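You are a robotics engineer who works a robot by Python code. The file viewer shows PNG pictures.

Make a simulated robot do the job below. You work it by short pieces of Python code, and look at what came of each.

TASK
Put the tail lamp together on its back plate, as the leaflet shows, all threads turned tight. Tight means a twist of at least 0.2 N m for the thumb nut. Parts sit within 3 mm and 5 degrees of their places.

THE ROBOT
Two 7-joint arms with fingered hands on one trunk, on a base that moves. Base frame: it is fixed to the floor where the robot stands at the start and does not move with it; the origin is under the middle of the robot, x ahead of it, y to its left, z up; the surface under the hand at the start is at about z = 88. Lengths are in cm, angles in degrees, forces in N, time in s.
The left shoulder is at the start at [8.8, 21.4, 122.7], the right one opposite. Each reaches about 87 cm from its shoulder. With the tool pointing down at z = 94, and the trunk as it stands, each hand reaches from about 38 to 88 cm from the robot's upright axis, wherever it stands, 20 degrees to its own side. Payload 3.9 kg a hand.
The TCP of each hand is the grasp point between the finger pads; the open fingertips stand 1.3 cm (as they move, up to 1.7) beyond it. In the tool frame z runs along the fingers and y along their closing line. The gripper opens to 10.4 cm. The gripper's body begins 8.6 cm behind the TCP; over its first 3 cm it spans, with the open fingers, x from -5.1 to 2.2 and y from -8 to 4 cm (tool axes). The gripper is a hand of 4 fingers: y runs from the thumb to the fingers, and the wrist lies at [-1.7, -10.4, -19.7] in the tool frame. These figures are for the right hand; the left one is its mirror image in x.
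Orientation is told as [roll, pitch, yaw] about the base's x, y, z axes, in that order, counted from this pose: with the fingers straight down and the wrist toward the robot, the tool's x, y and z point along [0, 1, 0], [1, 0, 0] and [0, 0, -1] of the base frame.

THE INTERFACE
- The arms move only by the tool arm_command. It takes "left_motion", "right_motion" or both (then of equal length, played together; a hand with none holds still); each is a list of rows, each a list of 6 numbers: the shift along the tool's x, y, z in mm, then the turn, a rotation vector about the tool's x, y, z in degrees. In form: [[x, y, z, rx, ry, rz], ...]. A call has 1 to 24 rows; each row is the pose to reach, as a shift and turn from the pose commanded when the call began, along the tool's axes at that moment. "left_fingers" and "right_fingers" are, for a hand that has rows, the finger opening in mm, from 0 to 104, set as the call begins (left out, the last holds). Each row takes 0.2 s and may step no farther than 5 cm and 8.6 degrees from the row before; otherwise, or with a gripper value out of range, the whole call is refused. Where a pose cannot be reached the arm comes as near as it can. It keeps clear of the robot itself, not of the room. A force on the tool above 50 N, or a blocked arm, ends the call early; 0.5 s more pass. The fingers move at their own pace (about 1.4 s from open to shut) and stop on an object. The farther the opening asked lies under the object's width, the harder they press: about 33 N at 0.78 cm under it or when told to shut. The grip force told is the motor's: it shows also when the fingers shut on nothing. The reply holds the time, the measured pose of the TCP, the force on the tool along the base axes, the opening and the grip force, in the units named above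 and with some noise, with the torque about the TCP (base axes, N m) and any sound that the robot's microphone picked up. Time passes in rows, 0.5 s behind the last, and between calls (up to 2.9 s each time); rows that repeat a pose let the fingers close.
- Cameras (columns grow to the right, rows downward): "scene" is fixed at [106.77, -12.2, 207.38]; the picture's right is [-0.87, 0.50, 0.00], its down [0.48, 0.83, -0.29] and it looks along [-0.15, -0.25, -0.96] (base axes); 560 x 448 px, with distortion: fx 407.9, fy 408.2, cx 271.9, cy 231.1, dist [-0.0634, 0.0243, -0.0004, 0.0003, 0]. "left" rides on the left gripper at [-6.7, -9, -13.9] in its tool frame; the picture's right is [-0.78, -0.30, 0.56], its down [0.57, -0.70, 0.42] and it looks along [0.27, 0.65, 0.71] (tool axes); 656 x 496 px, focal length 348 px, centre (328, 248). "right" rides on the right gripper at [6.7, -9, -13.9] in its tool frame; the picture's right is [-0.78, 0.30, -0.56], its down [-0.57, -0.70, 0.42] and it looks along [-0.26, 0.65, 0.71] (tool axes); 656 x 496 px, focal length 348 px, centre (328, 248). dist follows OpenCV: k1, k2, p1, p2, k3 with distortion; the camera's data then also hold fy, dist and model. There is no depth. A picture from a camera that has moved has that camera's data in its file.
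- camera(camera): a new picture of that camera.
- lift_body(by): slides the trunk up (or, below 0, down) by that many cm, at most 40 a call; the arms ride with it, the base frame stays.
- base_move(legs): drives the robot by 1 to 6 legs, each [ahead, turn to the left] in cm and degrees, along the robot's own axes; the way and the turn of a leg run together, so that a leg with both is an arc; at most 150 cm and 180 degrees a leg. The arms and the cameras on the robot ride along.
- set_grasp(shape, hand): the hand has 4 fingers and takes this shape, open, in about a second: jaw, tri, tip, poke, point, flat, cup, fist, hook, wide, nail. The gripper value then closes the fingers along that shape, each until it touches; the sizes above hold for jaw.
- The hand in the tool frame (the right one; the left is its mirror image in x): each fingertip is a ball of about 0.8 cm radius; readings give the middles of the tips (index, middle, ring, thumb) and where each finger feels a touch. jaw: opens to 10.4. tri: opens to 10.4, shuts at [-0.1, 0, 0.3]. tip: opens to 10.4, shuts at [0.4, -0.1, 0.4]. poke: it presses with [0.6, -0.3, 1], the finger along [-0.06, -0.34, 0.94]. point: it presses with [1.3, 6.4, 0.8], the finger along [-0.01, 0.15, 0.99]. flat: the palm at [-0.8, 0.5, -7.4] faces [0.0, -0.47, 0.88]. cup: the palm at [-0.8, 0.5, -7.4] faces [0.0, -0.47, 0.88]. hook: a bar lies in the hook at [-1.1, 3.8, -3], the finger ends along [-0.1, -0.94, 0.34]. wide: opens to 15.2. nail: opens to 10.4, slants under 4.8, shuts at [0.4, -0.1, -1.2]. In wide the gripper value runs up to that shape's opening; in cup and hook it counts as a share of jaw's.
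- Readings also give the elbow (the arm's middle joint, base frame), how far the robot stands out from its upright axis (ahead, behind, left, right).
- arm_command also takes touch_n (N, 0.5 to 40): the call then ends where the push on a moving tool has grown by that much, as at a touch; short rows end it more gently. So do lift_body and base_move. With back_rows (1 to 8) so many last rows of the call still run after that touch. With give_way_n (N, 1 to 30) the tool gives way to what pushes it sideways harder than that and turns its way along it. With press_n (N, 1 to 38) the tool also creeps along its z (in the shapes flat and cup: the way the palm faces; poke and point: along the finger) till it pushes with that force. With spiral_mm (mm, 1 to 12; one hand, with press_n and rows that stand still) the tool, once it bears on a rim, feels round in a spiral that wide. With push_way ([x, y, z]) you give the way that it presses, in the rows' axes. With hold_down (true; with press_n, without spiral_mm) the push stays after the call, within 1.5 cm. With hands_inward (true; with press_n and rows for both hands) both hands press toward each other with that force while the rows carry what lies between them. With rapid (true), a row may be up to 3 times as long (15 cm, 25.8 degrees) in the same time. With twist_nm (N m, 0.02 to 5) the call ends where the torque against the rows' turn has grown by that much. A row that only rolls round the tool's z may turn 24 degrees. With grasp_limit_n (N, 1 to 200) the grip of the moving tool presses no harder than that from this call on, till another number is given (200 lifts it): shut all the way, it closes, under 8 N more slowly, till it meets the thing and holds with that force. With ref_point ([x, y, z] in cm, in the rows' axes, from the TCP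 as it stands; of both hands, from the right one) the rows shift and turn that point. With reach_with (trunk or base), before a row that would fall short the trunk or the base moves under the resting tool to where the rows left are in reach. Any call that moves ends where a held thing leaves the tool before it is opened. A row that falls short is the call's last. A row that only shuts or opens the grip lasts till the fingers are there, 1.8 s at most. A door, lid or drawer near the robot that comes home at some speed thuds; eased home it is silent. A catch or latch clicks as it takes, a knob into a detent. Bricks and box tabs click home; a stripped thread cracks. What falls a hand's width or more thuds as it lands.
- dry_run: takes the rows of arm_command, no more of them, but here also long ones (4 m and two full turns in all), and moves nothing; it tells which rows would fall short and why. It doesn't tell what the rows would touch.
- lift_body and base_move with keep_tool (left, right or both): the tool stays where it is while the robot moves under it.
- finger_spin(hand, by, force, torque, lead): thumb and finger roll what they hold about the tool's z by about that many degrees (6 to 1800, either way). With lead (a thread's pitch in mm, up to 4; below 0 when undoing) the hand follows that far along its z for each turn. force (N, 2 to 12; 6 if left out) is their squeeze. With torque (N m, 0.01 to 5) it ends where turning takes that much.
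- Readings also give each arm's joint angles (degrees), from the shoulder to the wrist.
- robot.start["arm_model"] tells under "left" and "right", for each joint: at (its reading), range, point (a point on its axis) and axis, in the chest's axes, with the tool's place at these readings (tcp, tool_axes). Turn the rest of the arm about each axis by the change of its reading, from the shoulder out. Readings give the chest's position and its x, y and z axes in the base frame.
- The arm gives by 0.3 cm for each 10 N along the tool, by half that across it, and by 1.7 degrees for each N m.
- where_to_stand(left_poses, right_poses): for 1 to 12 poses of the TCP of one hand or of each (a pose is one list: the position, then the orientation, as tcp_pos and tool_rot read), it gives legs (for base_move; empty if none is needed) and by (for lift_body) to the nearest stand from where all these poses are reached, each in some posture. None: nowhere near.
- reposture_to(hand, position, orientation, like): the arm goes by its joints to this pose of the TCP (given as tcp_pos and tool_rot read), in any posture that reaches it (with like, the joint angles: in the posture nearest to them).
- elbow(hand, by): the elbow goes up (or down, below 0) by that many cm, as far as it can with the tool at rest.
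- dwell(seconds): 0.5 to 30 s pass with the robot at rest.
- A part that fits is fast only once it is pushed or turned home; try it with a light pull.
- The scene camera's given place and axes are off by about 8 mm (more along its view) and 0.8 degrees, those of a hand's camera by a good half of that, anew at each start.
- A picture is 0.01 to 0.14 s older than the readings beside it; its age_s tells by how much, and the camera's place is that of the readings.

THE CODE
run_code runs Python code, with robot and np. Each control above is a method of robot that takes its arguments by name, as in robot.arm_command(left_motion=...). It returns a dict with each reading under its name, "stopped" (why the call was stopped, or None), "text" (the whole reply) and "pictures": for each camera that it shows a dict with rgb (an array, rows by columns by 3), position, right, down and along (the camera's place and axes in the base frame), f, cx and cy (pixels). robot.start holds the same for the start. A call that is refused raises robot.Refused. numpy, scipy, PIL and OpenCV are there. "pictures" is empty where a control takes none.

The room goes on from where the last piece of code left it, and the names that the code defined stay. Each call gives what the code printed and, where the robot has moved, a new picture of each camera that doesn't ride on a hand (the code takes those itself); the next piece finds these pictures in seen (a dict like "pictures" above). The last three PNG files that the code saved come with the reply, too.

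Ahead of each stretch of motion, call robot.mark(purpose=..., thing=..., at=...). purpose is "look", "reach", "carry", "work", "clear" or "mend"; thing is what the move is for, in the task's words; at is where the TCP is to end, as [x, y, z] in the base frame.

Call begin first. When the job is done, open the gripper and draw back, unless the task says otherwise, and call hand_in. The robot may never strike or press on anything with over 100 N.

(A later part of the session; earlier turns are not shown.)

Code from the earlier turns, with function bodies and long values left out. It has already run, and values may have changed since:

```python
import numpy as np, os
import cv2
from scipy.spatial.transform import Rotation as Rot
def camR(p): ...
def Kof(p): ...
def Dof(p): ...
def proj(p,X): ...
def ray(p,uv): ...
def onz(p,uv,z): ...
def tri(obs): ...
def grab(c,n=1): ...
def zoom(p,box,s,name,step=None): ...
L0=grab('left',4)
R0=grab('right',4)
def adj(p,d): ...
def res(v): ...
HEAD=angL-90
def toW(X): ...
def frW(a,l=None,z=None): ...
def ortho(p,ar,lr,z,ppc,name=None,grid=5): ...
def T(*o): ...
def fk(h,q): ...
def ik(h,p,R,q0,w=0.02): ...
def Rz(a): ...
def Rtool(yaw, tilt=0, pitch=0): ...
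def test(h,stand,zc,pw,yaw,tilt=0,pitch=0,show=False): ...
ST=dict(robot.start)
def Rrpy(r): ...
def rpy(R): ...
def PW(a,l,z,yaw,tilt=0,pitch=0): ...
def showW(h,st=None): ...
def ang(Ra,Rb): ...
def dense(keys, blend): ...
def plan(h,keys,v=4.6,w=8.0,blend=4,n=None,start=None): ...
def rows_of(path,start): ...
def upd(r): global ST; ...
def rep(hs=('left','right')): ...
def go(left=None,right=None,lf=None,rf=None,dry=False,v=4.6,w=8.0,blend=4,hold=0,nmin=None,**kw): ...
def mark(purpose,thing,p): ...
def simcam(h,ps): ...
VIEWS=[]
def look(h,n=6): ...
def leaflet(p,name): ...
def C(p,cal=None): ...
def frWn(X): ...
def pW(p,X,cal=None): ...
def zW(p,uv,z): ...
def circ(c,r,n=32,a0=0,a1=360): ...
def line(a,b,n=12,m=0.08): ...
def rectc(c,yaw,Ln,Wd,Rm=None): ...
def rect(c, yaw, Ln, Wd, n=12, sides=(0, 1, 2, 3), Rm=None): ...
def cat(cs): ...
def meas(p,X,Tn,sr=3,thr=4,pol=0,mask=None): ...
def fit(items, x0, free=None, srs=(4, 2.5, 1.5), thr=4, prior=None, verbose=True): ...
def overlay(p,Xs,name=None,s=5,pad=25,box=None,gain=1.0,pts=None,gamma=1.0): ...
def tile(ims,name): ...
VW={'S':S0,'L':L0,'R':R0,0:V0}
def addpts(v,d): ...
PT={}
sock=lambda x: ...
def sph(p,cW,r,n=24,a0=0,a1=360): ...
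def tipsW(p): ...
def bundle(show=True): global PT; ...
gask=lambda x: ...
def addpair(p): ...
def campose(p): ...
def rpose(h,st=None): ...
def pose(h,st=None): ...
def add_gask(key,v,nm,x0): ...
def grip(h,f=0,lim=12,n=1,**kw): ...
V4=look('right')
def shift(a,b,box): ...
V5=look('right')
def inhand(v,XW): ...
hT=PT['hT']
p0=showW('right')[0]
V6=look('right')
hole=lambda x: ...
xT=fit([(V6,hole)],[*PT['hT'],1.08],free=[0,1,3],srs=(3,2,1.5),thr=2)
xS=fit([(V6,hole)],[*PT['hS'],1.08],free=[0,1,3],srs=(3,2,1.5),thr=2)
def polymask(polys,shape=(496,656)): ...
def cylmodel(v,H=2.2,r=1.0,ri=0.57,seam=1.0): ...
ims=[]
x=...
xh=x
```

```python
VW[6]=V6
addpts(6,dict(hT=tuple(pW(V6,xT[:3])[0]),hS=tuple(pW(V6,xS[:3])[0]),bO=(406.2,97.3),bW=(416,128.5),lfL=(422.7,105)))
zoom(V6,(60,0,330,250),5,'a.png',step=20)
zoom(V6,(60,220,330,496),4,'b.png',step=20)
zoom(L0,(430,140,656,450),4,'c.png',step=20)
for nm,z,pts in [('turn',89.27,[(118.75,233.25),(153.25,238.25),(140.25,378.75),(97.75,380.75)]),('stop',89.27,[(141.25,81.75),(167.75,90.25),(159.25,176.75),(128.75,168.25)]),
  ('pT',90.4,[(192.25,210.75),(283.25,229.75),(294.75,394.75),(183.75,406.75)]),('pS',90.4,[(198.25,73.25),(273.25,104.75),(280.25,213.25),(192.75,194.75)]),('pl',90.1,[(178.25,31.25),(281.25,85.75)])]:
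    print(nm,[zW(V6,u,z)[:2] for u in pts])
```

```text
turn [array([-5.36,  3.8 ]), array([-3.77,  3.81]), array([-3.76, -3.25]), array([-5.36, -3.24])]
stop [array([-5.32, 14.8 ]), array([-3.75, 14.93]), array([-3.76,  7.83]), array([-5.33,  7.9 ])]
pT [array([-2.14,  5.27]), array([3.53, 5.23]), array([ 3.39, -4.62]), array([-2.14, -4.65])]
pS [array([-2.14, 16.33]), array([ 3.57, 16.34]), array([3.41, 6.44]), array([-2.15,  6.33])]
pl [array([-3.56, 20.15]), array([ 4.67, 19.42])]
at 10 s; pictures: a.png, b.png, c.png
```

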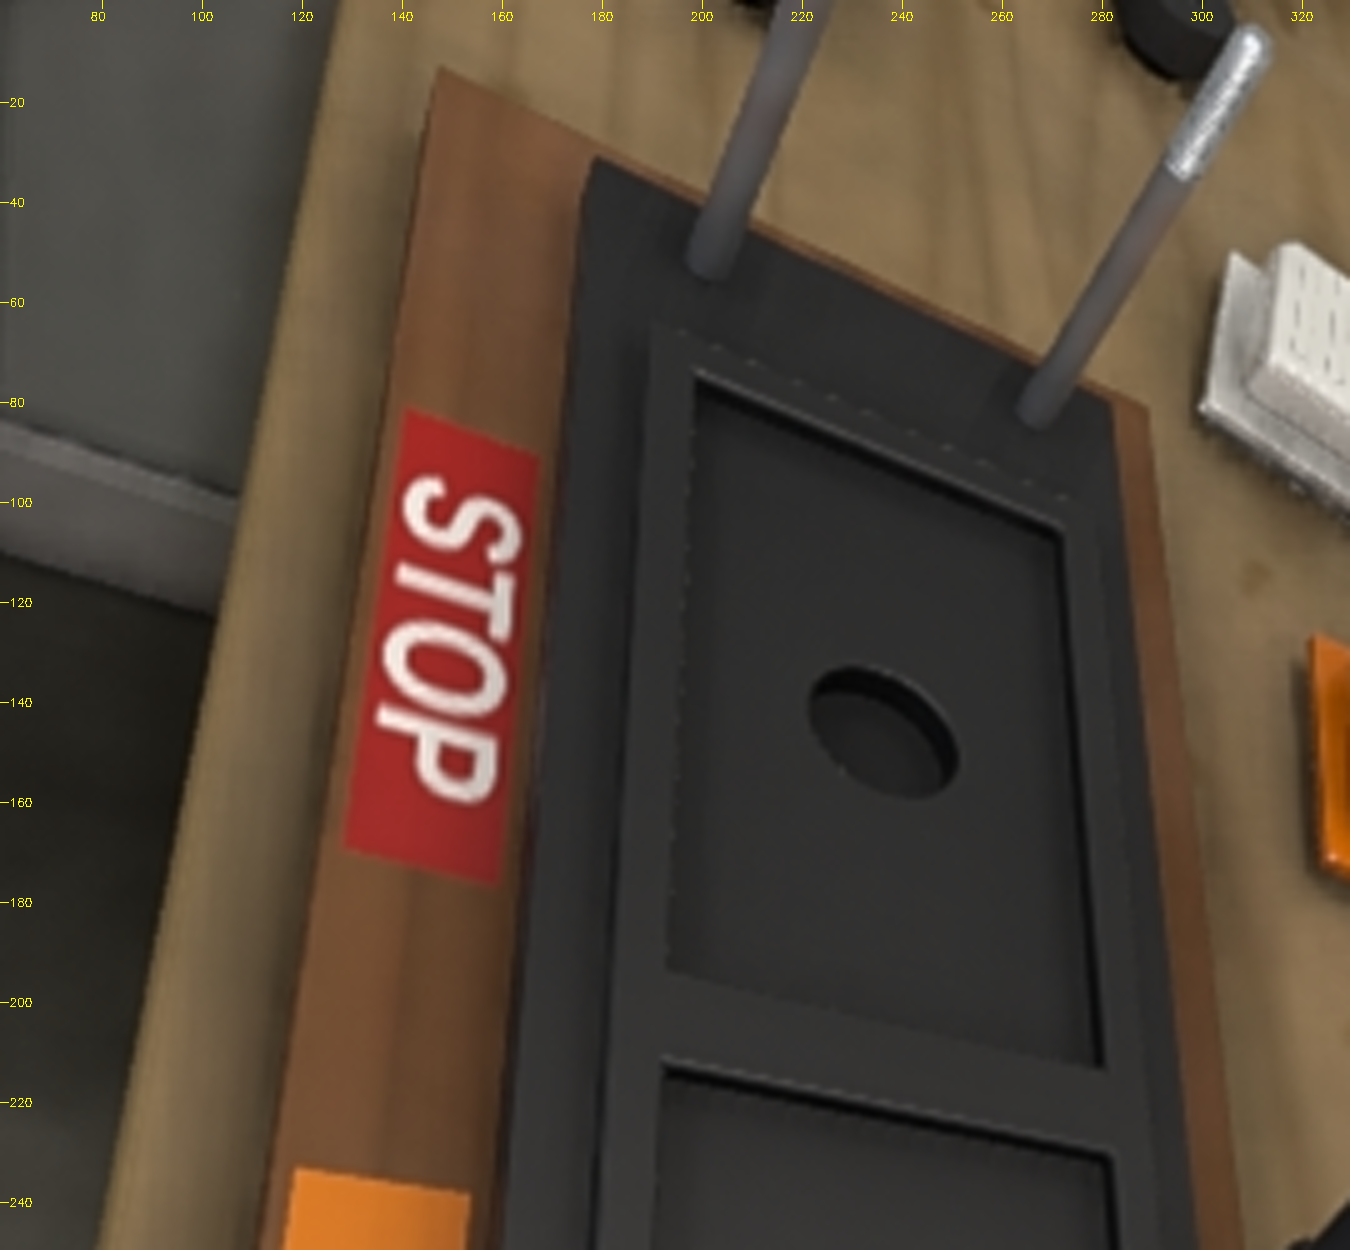

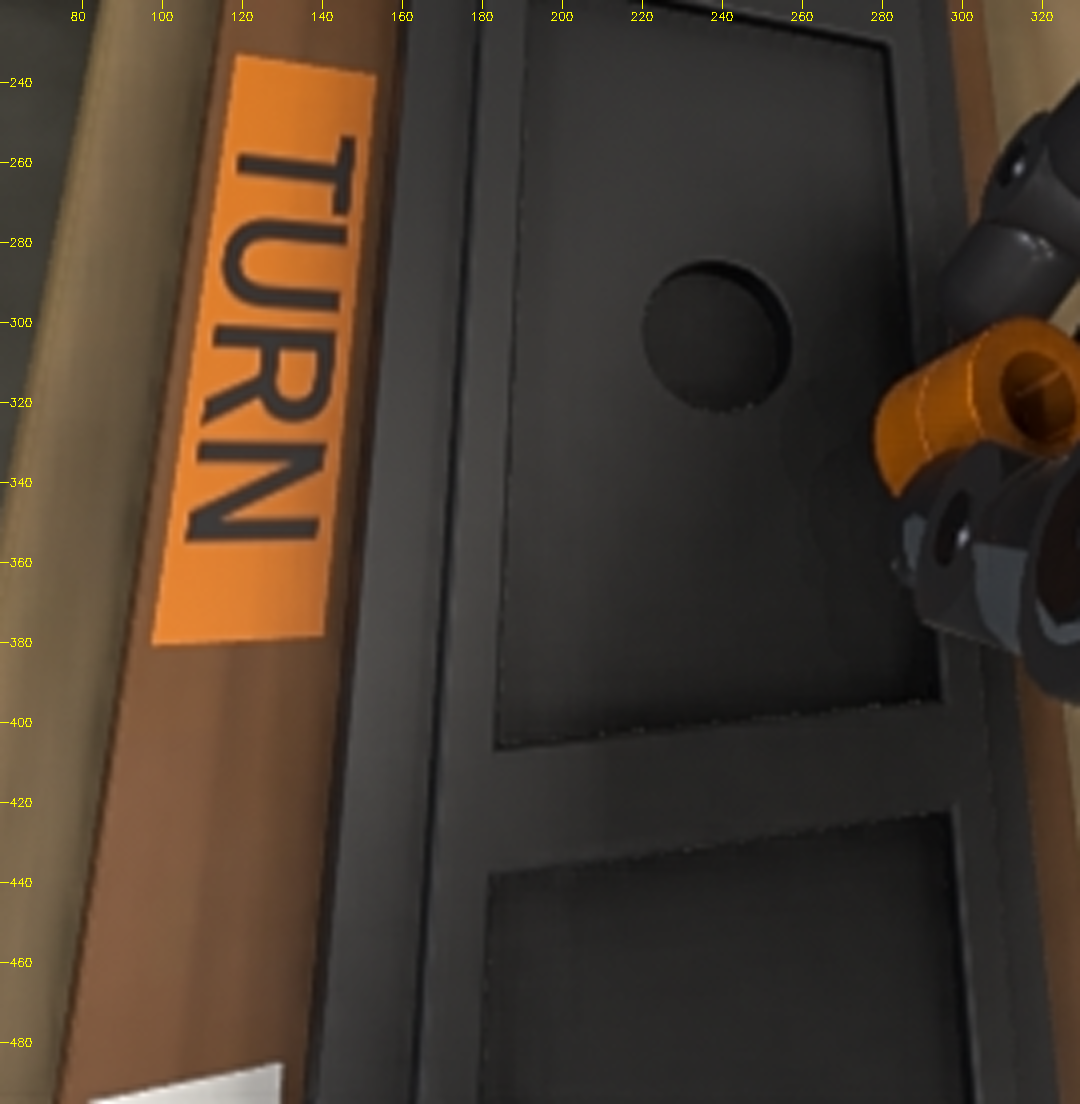

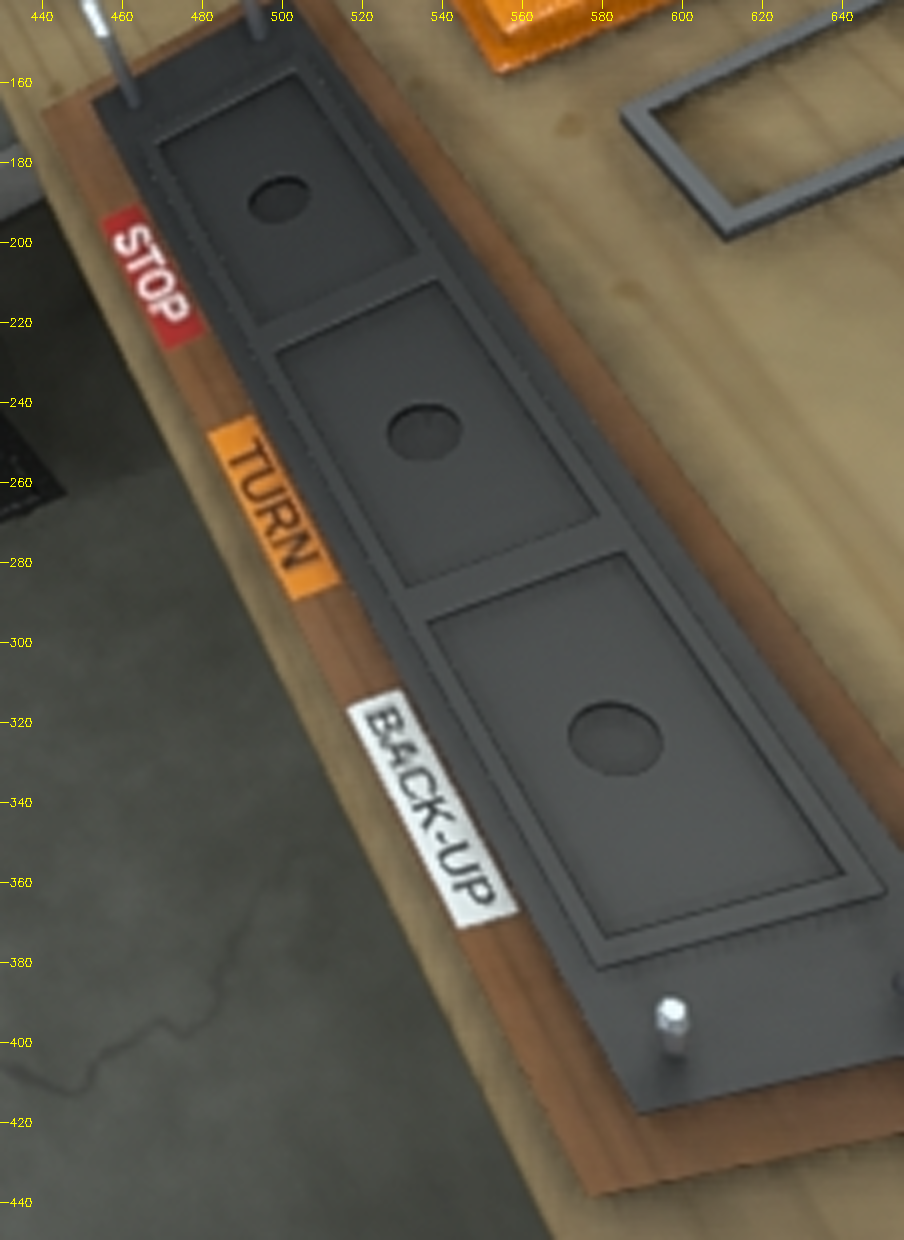

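```python
def plate_local(sh,labels=(-1,0,1),holes=(-1,0,1),pockets=(-1,0,1)):
    dzl,al,pitch,r,pL,pWd,dzr,lL,lW=sh; cs=[]
    for k in labels: cs.append(rect([al,k*pitch,dzl],90,lL,lW,10))
    for k in holes: cs.append(circ([0,k*pitch,0],r,24))
    for k in pockets: cs.append(rect([0,k*pitch,dzr],90,pL,pWd,10))
    return cat(cs)
def Rpose(x): return Rot.from_rotvec(np.radians([x[4],x[5],0])).as_matrix()@Rz(x[3])
def posed(loc): 
    def m(x):
        Rm=Rpose(x); return loc[0]@Rm.T+np.array(x[:3]),loc[1]@Rm.T
    return m
HANDR=[(293,290),(305,265),(315,248),(335,222),(352,207),(405,175),(412,160),(445,154),(656,240),(656,496),(560,496),(480,365),(410,410),(388,415),(320,393),(288,380),(280,355),(276,325),(290,308)]
V6['mask']=polymask([HANDR])
def mplate(x): return posed(plate_local(x[6:]))(x)
x0=[0.58,0.25,90.12,0,0,0,-0.85,-5.14,11.0,1.06,9.9,5.55,0.28,7.03,1.6]
xp=fit([(V6,mplate),(L0,mplate),(R0,mplate)],x0,free=[0,1,2,3]+list(range(6,15)),srs=(2.5,2,1.5),thr=3)
SH=xp[6:].copy(); PL=xp[:6].copy()
def fitplate(v,x0=None,tilt=False,srs=(4,2.5,1.5),**kw):
    m=posed(plate_local(SH,**kw))
    return fit([(v,m)],PL if x0 is None else x0,free=range(6) if tilt else range(4),srs=srs,thr=3,prior=[.3,.3,.15,.5,.3,.3]),m
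for v in (V6,L0,R0): x,m=fitplate(v,tilt=True)
x,m=fitplate(V6); overlay(V6,[m(x)[0]],'a.png',s=3,box=(80,60,330,496),gain=1.5);
```

```text
fit [0.609, 0.259, 90.089, -0.05, 0.0, 0.0, -0.697, -5.191, 10.981, 1.05, 9.736, 5.61, 0.365, 6.992, 1.6] n [220, 310, 310] med px 0.31
fit [0.611, 0.24, 90.08, -0.045, 0.09, -0.036] n [220] med px 0.18
fit [0.583, 0.362, 90.214, -0.152, -0.469, 0.07] n [312] med px 0.24
fit [0.677, 0.159, 90.202, 0.131, -0.216, 0.193] n [310] med px 0.16
fit [0.608, 0.239, 90.094, -0.064, 0.0, 0.0] n [220] med px 0.19
at 10 s; pictures: a.png
```

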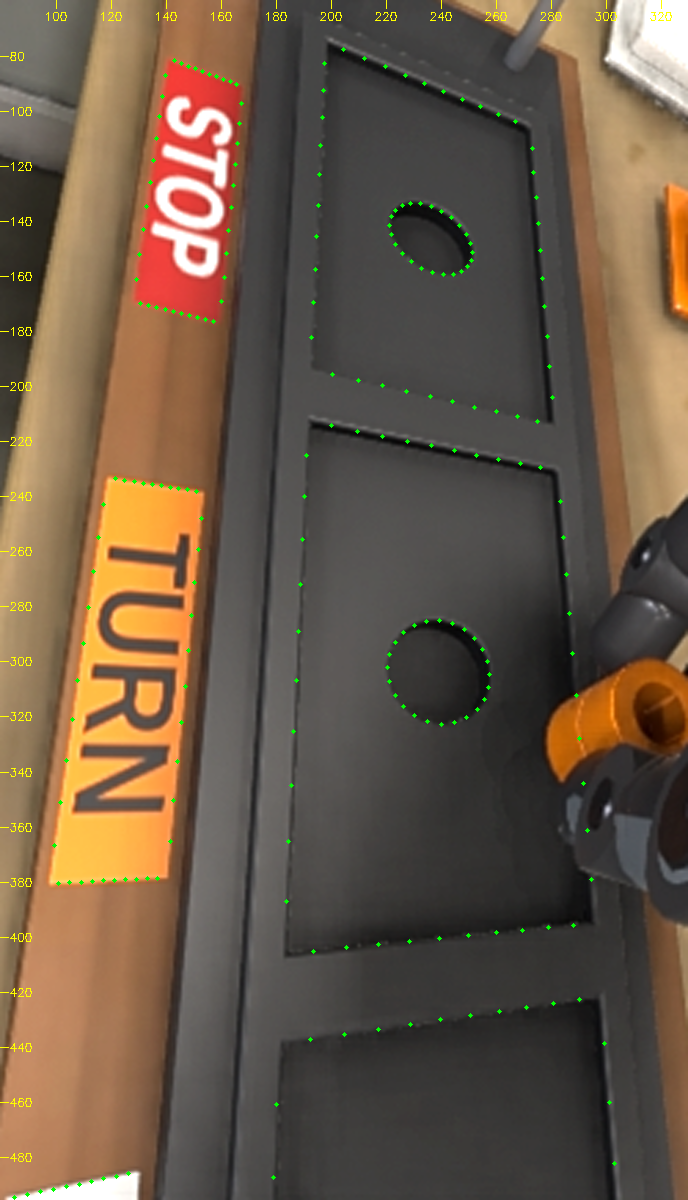

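```python
SH[2]=11.0
RW=Rz(HEAD)
def look(h,n=6):
    p=grab(h,n); p['hand']=h; p['tcp']=campose(p); p['tips']=np.array(ST[h+'_fingertips']); p['id']=len(VIEWS); VIEWS.append(p); return p
def handfor(v,cur_c,cur_R,tgt_c,tgt_R):
    # hand pose (base frame) that takes an object from cur to tgt (both in W)
    tp,tR=v['tcp']; D=RW@tgt_R@cur_R.T@RW.T
    return frW(*tgt_c)+D@(tp-frW(*cur_c)),D@tR
def tiltR(rx,ry): return Rot.from_rotvec(np.radians([rx,ry,0])).as_matrix()
xpl=x
Rs=tiltR(xh[3],xh[4]); bot=xh[:3]+Rs@[0,0,-2.2]; print(bot)
Rs=tiltR(xh[3]-0.1,xh[4]+0.5)
k=handfor(V6,bot,Rs,xpl[:3]+[0,0,0.4],np.eye(3)); k1=(k[0]+[0,0,0.8],k[1])
go(right=[k1,k],v=2,blend=1); rep('right')
V7=look('right'); V7['mask']=polymask([HANDR]); x7,m=fitplate(V7,holes=(1,))
def fitsock(v,c0,t0=(0,0),mask=None):
    keep=v.get('mask'); v['mask']=mask if mask is not None else V6m
    m=cylmodel(v); m.c0=np.array(c0); x=fit([(v,m)],[*c0,*t0],srs=(3,2,1.5),prior=[1,1,0.08,10,10]); v['mask']=keep
    return x,x[:3]+tiltR(x[3],x[4])@[0,0,-2.2],m
V6m=polymask([[(282,347),(290,336),(305,329),(320,333),(335,320),(345,315),(345,400),(280,400)]])
def carried(v0,XW,v1): return toW(v1['tcp'][0]+v1['tcp'][1]@inhand(v0,XW)[0])
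xs,bot,ms=fitsock(V7,carried(V6,xh[:3],V7)); print('bottom - hole',bot-x7[:3])
overlay(V7,[ms(xs)[0],circ(x7[:3],1.05)[0]],'a.png',s=8,pad=20,gain=2);
```

```text
[ 2.97 -1.61 91.65]
t 11.7 stopped None
right W [ 0.49  0.55 92.49] rpy [-2.22 -3.38 60.06] F [0.7, 0.4, -0.8] T [0.0, 0.0, 0.01] gap 1.17 grip 8.7
   q [47.3, 37.8, -43.0, 80.6, 18.2, -88.9, 77.7] elbow [ 16.58 -37.02 106.19] tips [[0.79, 1.26, 0.42], [-1.11, 0.85, 0.29], [-3.01, -0.36, -6.33], [0.09, -1.66, 0.26]]
right_touch: [[0.4, 0.9, 0.4], [-0.66, 0.69, 0.49], -, [0.01, -1.03, 0.32]]
right joints allow a turn about the tool's z of: [60.0, -120.0]
fit [0.628, 0.226, 90.063, -0.129, 0.0, 0.0] n [177] med px 0.24
fit [0.547, 0.469, 92.725, -1.176, -2.227] n [55] med px 0.12
bottom - hole [0.   0.2  0.46]
at 12 s; pictures: scene, a.png
```

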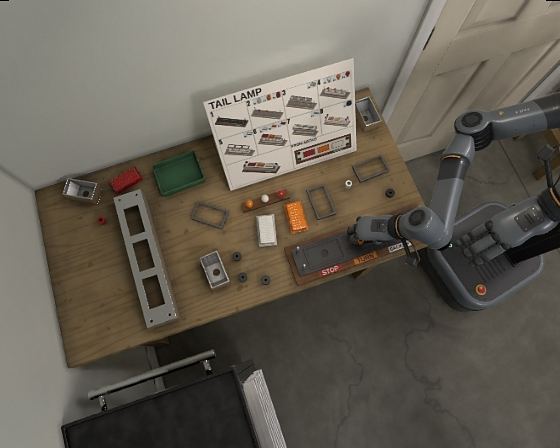

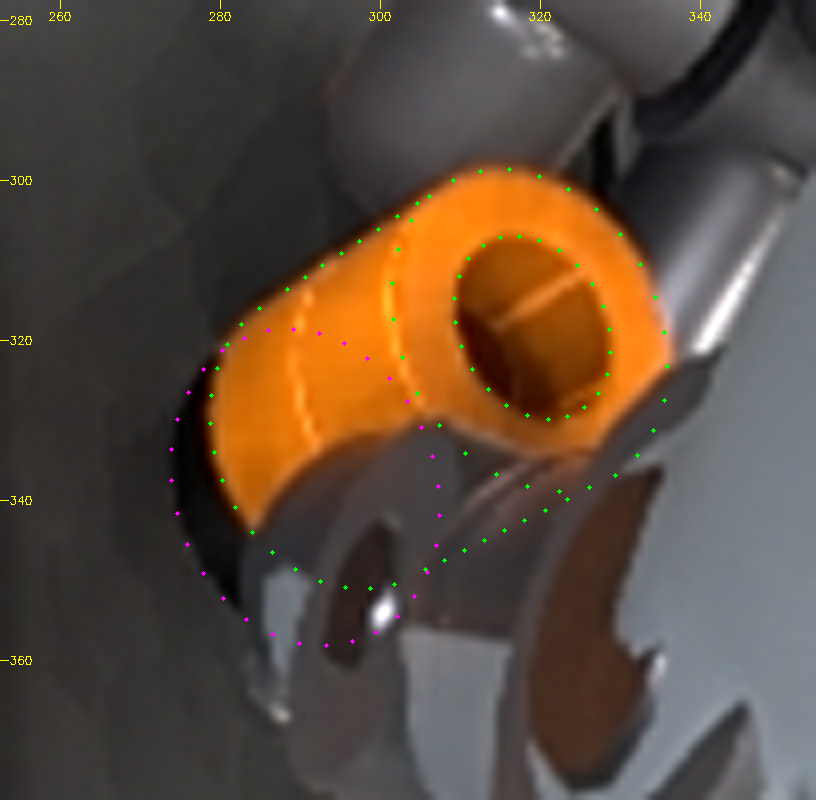

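```python
Rs=tiltR(xs[3]*0.7,(xs[4]+0.9)*0.7)
k=handfor(V7,bot,Rs,x7[:3]+[0,0,0.3],np.eye(3))
def down(k,d): return (k[0]-[0,0,d],k[1])
def seq(h,poses,f=None,**kw):
    a={h+'_motion':rows_of(poses,pose(h))}
    if f is not None: a[h+'_fingers']=f
    return upd(robot.arm_command(**a,**kw))
mark('work','orange socket',down(k,0.9))
seq('right',[k,k]+[down(k,d) for d in (0.2,0.4,0.6,0.8,0.95,1.1,1.2)],touch_n=4); rep('right')
V8=look('right'); V8['mask']=polymask([HANDR]); x8,m=fitplate(V8,holes=(1,))
xs8,bot8,ms=fitsock(V8,carried(V7,xs[:3],V8)); print('bottom - hole',bot8-x8[:3])
overlay(V8,[ms(xs8)[0],circ(x8[:3],1.05)[0]],'a.png',s=8,pad=20,gain=2);
```

```text
t 13.7 stopped stopped in row 7 (right hand): the force on the tool changed by as much as was asked; the commanded pose now lies on the row's line, as far along as the tool got
right W [ 0.54  0.42 91.86] rpy [-1.24 -3.57 60.01] F [-0.2, -0.6, 0.1] T [-0.01, 0.0, -0.02] gap 1.05 grip 12.2
   q [45.9, 37.9, -42.8, 81.4, 17.4, -87.6, 78.6] elbow [ 16.71 -37.9  105.48] tips [[0.77, 1.26, 0.39], [-1.02, 0.95, 0.4], [-3.01, -0.36, -6.33], [0.01, -1.62, 0.33]]
right_touch: [[0.39, 0.96, 0.32], [-0.66, 0.55, 0.72], -, [-0.04, -0.97, 0.33]]
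right joints allow a turn about the tool's z of: [60.0, -130.0]
stopped in row 7 (right hand): the force on the tool changed by as much as was asked; the commanded pose now lies on the row's line, as far along as the tool got
fit [0.635, 0.268, 90.133, -0.07, 0.0, 0.0] n [177] med px 0.25
fit [0.768, 0.391, 91.897, 1.908, -2.298] n [54] med px 0.21
bottom - hole [ 0.22  0.2  -0.43]
at 14 s; pictures: scene, a.png
```

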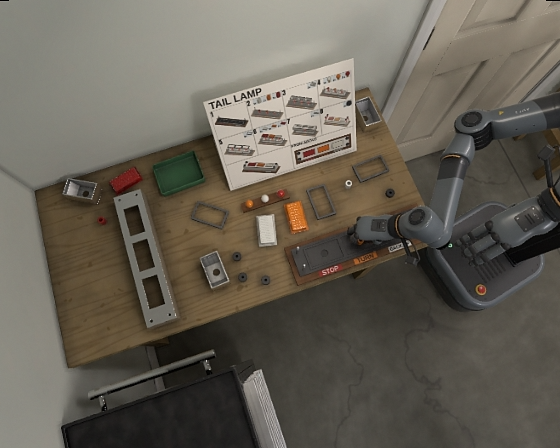

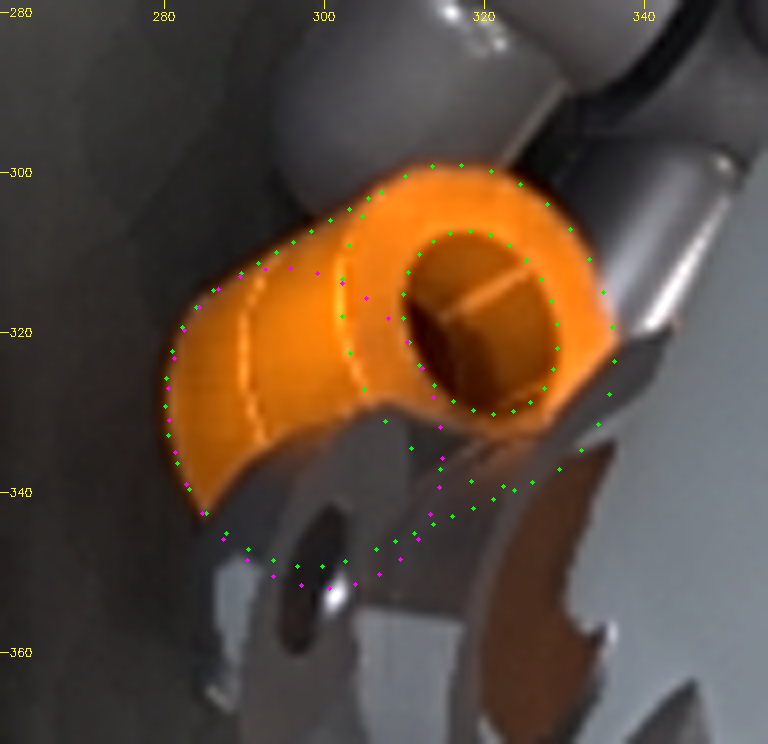

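```python
def press(h,n,rows=6,**kw):
    R=pose(h)[1]; w=R.T@np.array([0,0,-1.])
    return upd(robot.arm_command(**{h+'_motion':[[0]*6]*rows},press_n=n,push_way=[float(x) for x in w],**kw))
mark('work','orange socket',down(pose('right'),0.4))
press('right',10,6,grasp_limit_n=18); rep('right')
V9=look('right'); V9['mask']=polymask([HANDR]); x9,m=fitplate(V9,holes=(1,))
def socktop(v,xpl,k,z0,mask=None):
    # top rings of a socket that stands in hole k: fit height and lean only
    c=xpl[:3]+Rpose(xpl)@[0,k*11,0]; keep=v.get('mask'); v['mask']=mask
    def m(x):
        Rm=tiltR(x[1],x[2]); X,Tn=cat([circ([0,0,x[0]],0.57,24),circ([0,0,x[0]],1.0,24)]); return X@Rm.T+c,Tn@Rm.T
    x=fit([(v,m)],[z0,0,0],srs=(4,2,1.5),prior=[1,1,1]); v['mask']=keep; return x,m
xt,mt=socktop(V9,x9,0,1.7,V6m)
overlay(V9,[mt(xt)[0],circ(x9[:3],1.05)[0]],'a.png',s=8,pad=20,gain=2);
```

```text
t 15.0 stopped None
right W [ 0.52  0.49 91.34] rpy [-1.04 -3.98 59.94] F [-2.9, -4.1, 10.3] T [0.0, 0.08, 0.0] gap 1.05 grip 17.7
   q [45.6, 37.6, -43.0, 80.8, 16.8, -86.9, 78.9] elbow [ 16.68 -37.72 105.5 ] tips [[0.74, 1.16, 0.28], [-1.02, 0.95, 0.4], [-3.01, -0.36, -6.33], [0.05, -1.49, 0.14]]
left_mean force: [0.07, 0.16, 0.11]
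right_mean force: [-1.35, -2.93, 5.98]
right_touch: [[0.39, 0.8, 0.25], [-0.71, 0.58, 0.78], -, [0.02, -1.06, 0.54]]
right joints allow a turn about the tool's z of: [60.0, -120.0]
heard: snap
fit [0.58, 0.366, 89.995, -0.058, 0.0, 0.0] n [177] med px 0.22
fit [1.657, -1.329, 0.968] n [33] med px 0.15
at 15 s; pictures: scene, a.png
```

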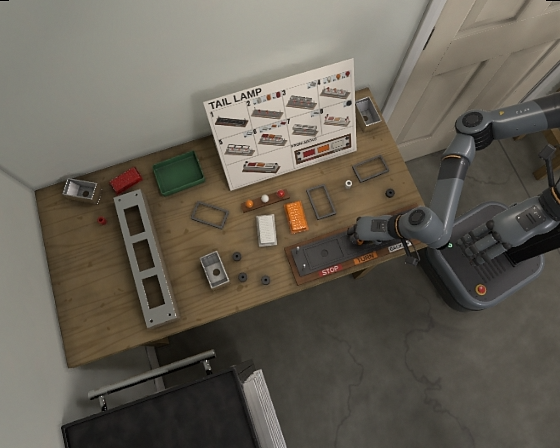

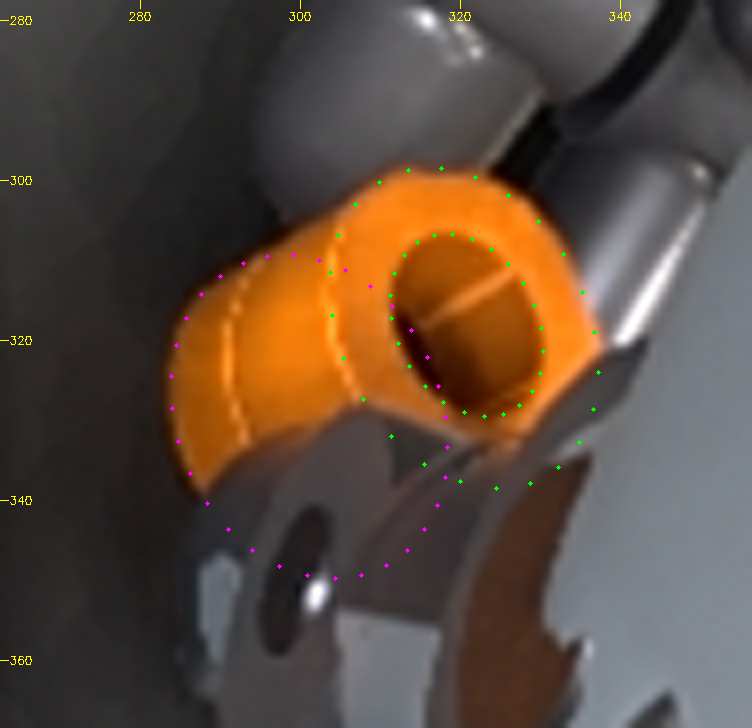

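```python
def up(k,d): return (k[0]+[0,0,d],k[1])
def release_go(h,f,keys,wait=2,rise=0.3,**kw):
    # open while the push is taken off, then flow on along keys
    st=pose(h); s2=up(st,rise)
    path=[up(st,rise*min(1,(i+1)/1.0)) for i in range(wait)]+plan(h,keys,start=s2,**kw)
    return runpath({h:path},{h:f})
def runpath(paths,fing=None,**kw):
    N=max(len(p) for p in paths.values())
    for h in paths: paths[h]=list(paths[h])+[paths[h][-1]]*(N-len(paths[h]))
    nch=int(np.ceil(N/24)); cuts=np.linspace(0,N,nch+1).round().astype(int); st={h:pose(h) for h in paths}
    for a,b in zip(cuts[:-1],cuts[1:]):
        args={h+'_motion':rows_of(paths[h][a:b],st[h]) for h in paths}
        if a==0 and fing:
            for h,f in fing.items():
                if f is not None: args[h+'_fingers']=f
        r=upd(robot.arm_command(**args,**kw))
        if r['stopped']: break
        st={h:paths[h][b-1] for h in paths}
    return r
sw=np.array([18.52,-3.5,90.2])
mark('reach','white socket',frW(sw[0],sw[1],90.0))
release_go('right',38,[up(pose('right'),5),PW(sw[0]-1,sw[1],96,66),PW(sw[0],sw[1],93.2,66)],blend=2.5); rep('right')
V10=look('right')
xw=fit([(V10,sock)],[*sw,0.57,1.0],free=[0,1],srs=(5,3,2,1.5))
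overlay(V10,[sock(xw)[0]],'a.png',s=2,box=(0,0,656,496));
```

```text
t 17.3 stopped None
right W [18.27 -3.52 92.61] rpy [-0.01  0.43 65.98] F [0.3, 0.0, 0.0] T [-0.02, 0.02, 0.03] gap 3.89 grip 0.1
   q [24.7, 58.8, -23.1, 96.2, 31.8, -77.5, 61.3] elbow [ 28.69 -45.69 106.67] tips [[0.88, 2.7, 0.37], [-1.04, 2.7, 0.42], [-3.07, -0.69, -5.36], [-0.07, -2.71, 0.18]]
right joints allow a turn about the tool's z of: [70.0, -120.0]
fit [18.615, -3.409, 90.2, 0.57, 1.0] n [46] med px 0.16
at 17 s; pictures: scene, a.png
```

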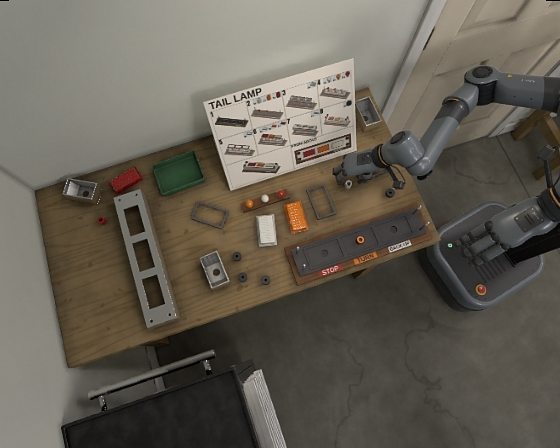

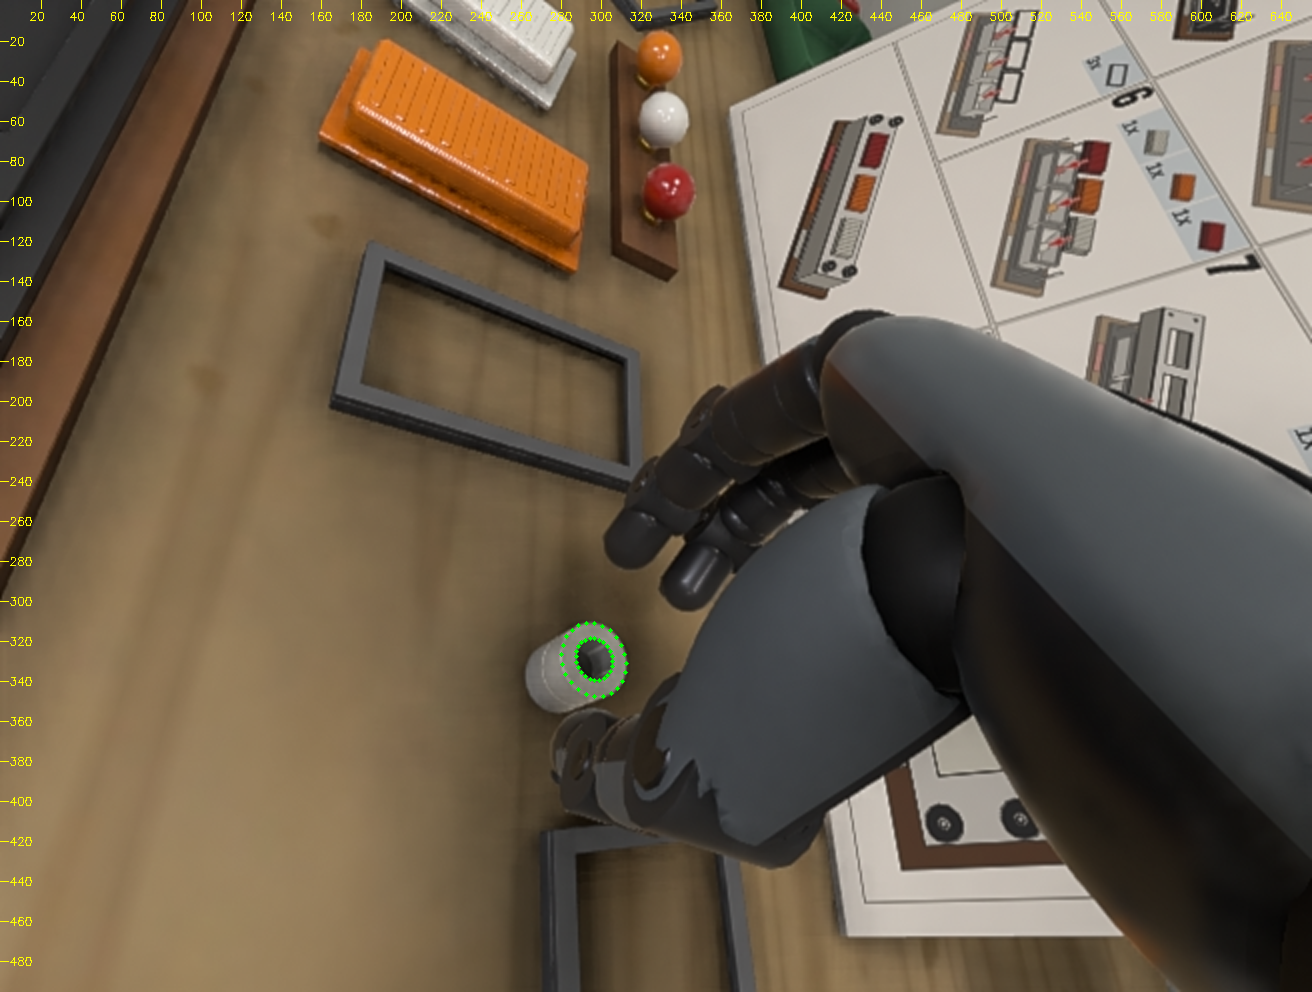

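```python
def attool(pW_,yaw,off,tilt=0):
    # hand pose that has the W point pW_ at the tool offset off
    p,R=PW(*pW_,yaw,tilt); return p-R@np.array(off,float),R
k=attool([xw[0]-0.04,xw[1]-0.03,90.05],66,[-0.08,-0.05,0])
mark('reach','white socket',k)
go(right=[k],v=2); grip('right',0,15); rep('right')
V11=look('right'); xs,bot,ms=fitsock(V11,[xw[0],xw[1],90.25]); print(inhand(V11,xs[:3]))
overlay(V11,[ms(xs)[0]],'a.png',s=8,pad=20);
```

```text
t 20.0 stopped None
right W [18.49 -3.36 90.07] rpy [-0.16 -0.05 65.89] F [0.2, 0.0, -0.3] T [-0.04, 0.0, 0.0] gap 1.19 grip 10.3
   q [23.6, 57.3, -24.5, 93.9, 29.3, -74.2, 61.9] elbow [ 28.26 -46.26 106.2 ] tips [[0.83, 1.3, 0.36], [-1.15, 0.88, 0.4], [-3.07, -0.69, -5.36], [0.03, -1.84, 0.3]]
left_mean force: [0.24, -0.06, -0.06]
right_mean force: [0.35, -0.04, 0.15]
right_touch: [[0.42, 0.67, 0.42], [-0.72, 0.36, 0.45], -, [0.09, -1.17, 0.34]]
right joints allow a turn about the tool's z of: [100.0, -110.0]
fit [18.526, -3.57, 90.148, -0.17, 0.43] n [50] med px 0.15
[[-0.12 -0.17 -0.08]]
at 20 s; pictures: scene, a.png
```

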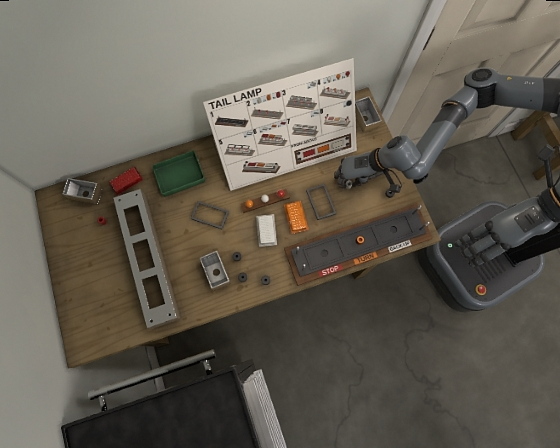

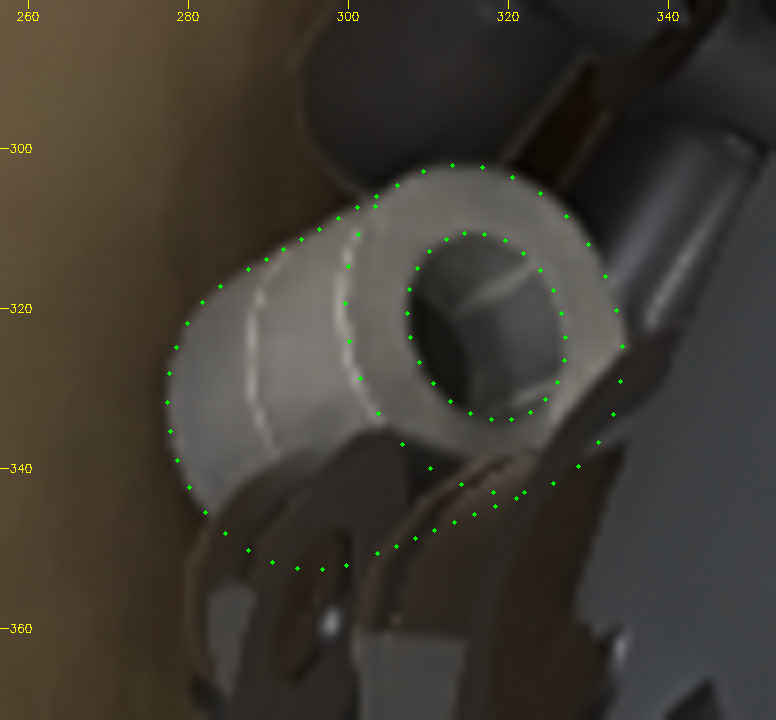

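```python
PL=np.array([0.61,0.25,90.09,-0.07,0,0])
def holeW(x,k,dz=0): return x[:3]+Rpose(x)@[0,k*11,dz]
k=handfor(V11,bot,np.eye(3),holeW(PL,-1,0.6),np.eye(3))
mark('carry','white socket',down(k,1.1))
xs11=xs
go(right=[up(pose('right'),5),up(k,3),k],blend=2.5); rep('right')
V12=look('right'); V12['mask']=polymask([HANDR]); x12,m=fitplate(V12,holes=(1,),pockets=(1,0,-1))
xs,bot,ms=fitsock(V12,carried(V11,xs11[:3],V12)); print('bottom - hole',bot-holeW(x12,-1))
tile([overlay(V12,[ms(xs)[0],circ(holeW(x12,-1),1.05)[0]],s=8,pad=20,gain=1.5),overlay(V12,[m(x12)[0]],s=2,box=(60,0,400,496),gain=1.5)],'a.png')
```

```text
t 21.9 stopped None
right W [  0.78 -10.59  92.79] rpy [-0.13 -0.14 65.93] F [0.7, 0.0, 0.0] T [-0.02, -0.01, 0.0] gap 0.89 grip 10.5
   q [30.6, 47.1, -36.8, 111.2, 19.9, -96.4, 79.4] elbow [ 23.09 -43.11 103.6 ] tips [[0.77, 1.13, 0.41], [-1.15, 0.88, 0.4], [-2.96, -0.49, -6.44], [-0.02, -1.62, 0.35]]
right_touch: [[0.37, 0.86, 0.42], [-0.76, 0.45, 0.51], -, [0.02, -1.06, 0.25]]
right joints allow a turn about the tool's z of: [30.0, -240.0]
fit [0.509, 0.222, 90.132, -0.098, 0.0, 0.0] n [242] med px 0.22
fit [0.865, -10.67, 92.877, -1.072, 3.694] n [55] med px 0.13
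bottom - hole [0.23 0.07 0.55]
at 22 s; pictures: scene, a.png
```

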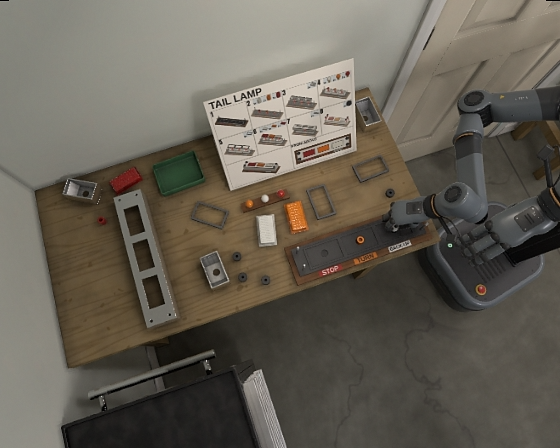

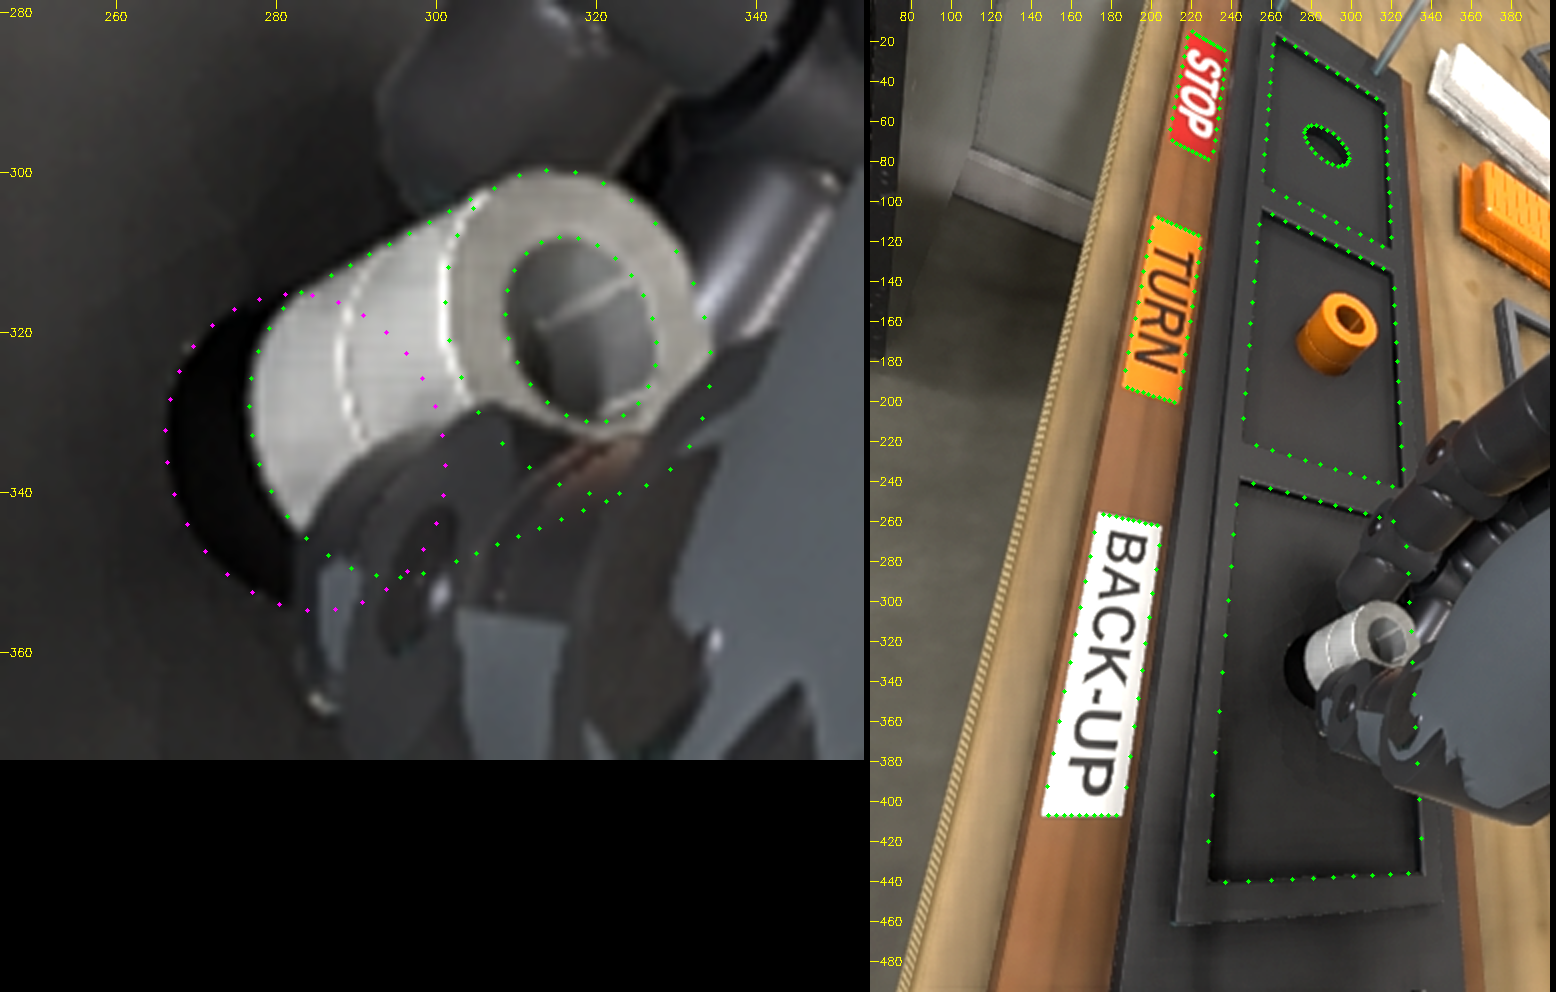

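```python
k=handfor(V12,bot,tiltR(xs[3]*0.8,xs[4]*0.8),holeW(x12,-1,0.3),np.eye(3))
mark('work','white socket',down(k,0.85))
seq('right',[k,k]+[down(k,d) for d in (0.2,0.4,0.6,0.85,1.1,1.3,1.5,1.6)],touch_n=11,grasp_limit_n=18); rep('right')
V13=look('right'); V13['mask']=polymask([HANDR]); x13,m=fitplate(V13,holes=(1,))
xt,mt=socktop(V13,x13,-1,1.7,V6m); xt0,mt0=socktop(V13,x13,0,1.7)
tile([overlay(V13,[mt(xt)[0],circ(holeW(x13,-1),1.05)[0]],s=8,pad=20,gain=1.5),overlay(V13,[mt0(xt0)[0],circ(holeW(x13,0),1.05)[0]],s=8,pad=10,gain=1.5)],'a.png')
```

```text
t 24.4 stopped stopped in row 10 (right hand): the force on the tool changed by as much as was asked; the commanded pose now lies on the row's line, as far along as the tool got
right W [  0.35 -10.6   91.95] rpy [-2.02 -2.17 65.93] F [-0.6, -0.8, 3.7] T [-0.03, 0.01, -0.02] gap 0.84 grip 17.7
   q [31.2, 46.1, -39.5, 110.2, 16.5, -96.9, 80.1] elbow [ 23.16 -43.03 103.42] tips [[0.77, 1.13, 0.41], [-1.15, 0.88, 0.4], [-2.96, -0.49, -6.44], [0.01, -1.48, 0.12]]
right_touch: [[0.47, 0.79, 0.36], [-0.68, 0.51, 0.44], -, [-0.08, -0.87, 0.27]]
right joints allow a turn about the tool's z of: [30.0, -250.0]
stopped in row 10 (right hand): the force on the tool changed by as much as was asked; the commanded pose now lies on the row's line, as far along as the tool got
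fit [0.506, 0.313, 90.009, -0.067, 0.0, 0.0] n [240] med px 0.24
fit [1.513, -5.153, 2.094] n [26] med px 0.63
fit [1.763, 0.099, -0.012] n [48] med px 0.25
at 24 s; pictures: scene, a.png
```

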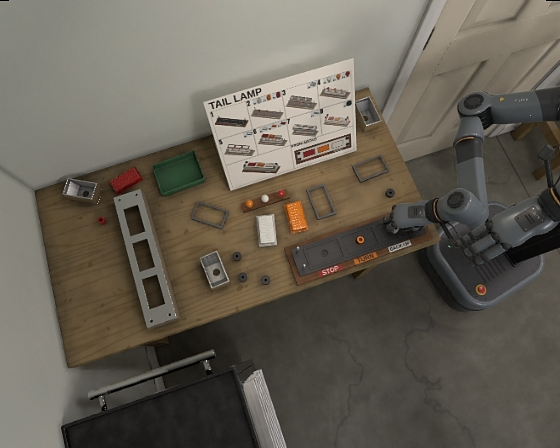

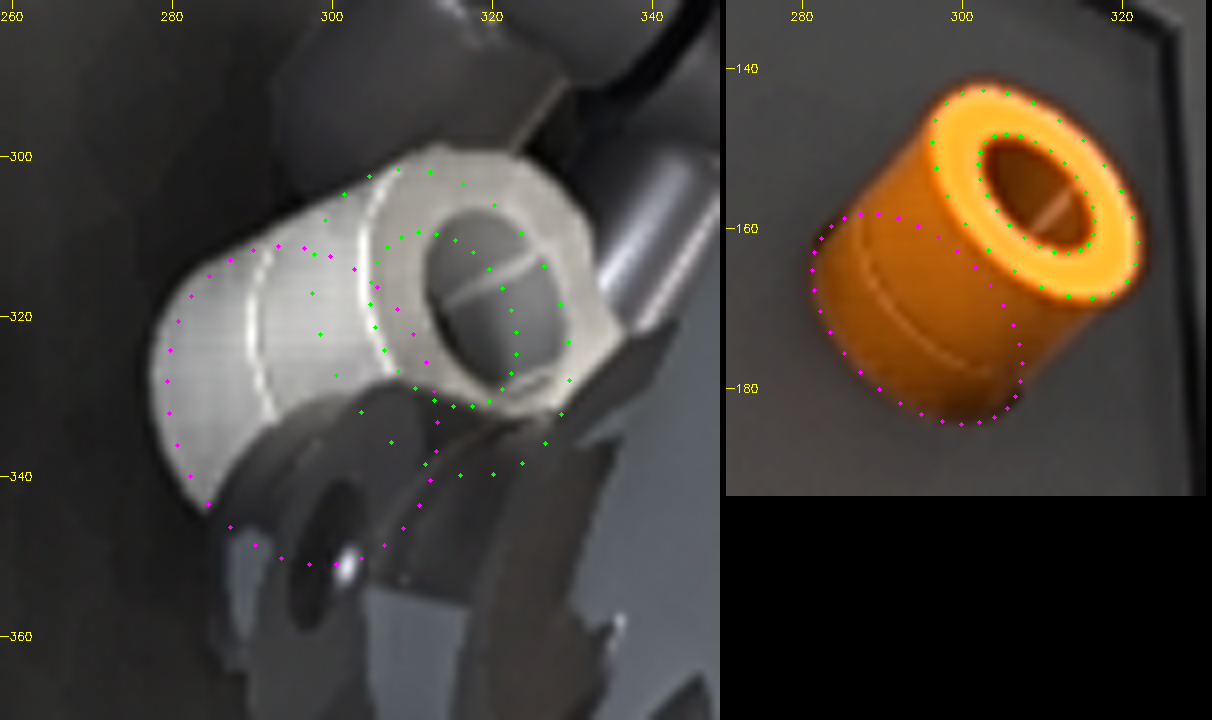

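```python
xs13,bot13,ms=fitsock(V13,carried(V12,xs[:3],V13)+[0.1,0.05,0.15],t0=(-2,5)); print('bottom - hole',bot13-holeW(x13,-1),inhand(V13,xs13[:3]),inhand(V12,xs[:3]))
overlay(V13,[ms(xs13)[0],circ(holeW(x13,-1),1.05)[0]],'a.png',s=8,pad=20,gain=1.5);
```

```text
fit [0.505, -10.621, 92.115, -1.53, 4.698] n [55] med px 0.13
bottom - hole [-0.17  0.01 -0.09] [[-0.16  0.05 -0.16]] [[-0.11 -0.04 -0.09]]
at 24 s; pictures: a.png
```

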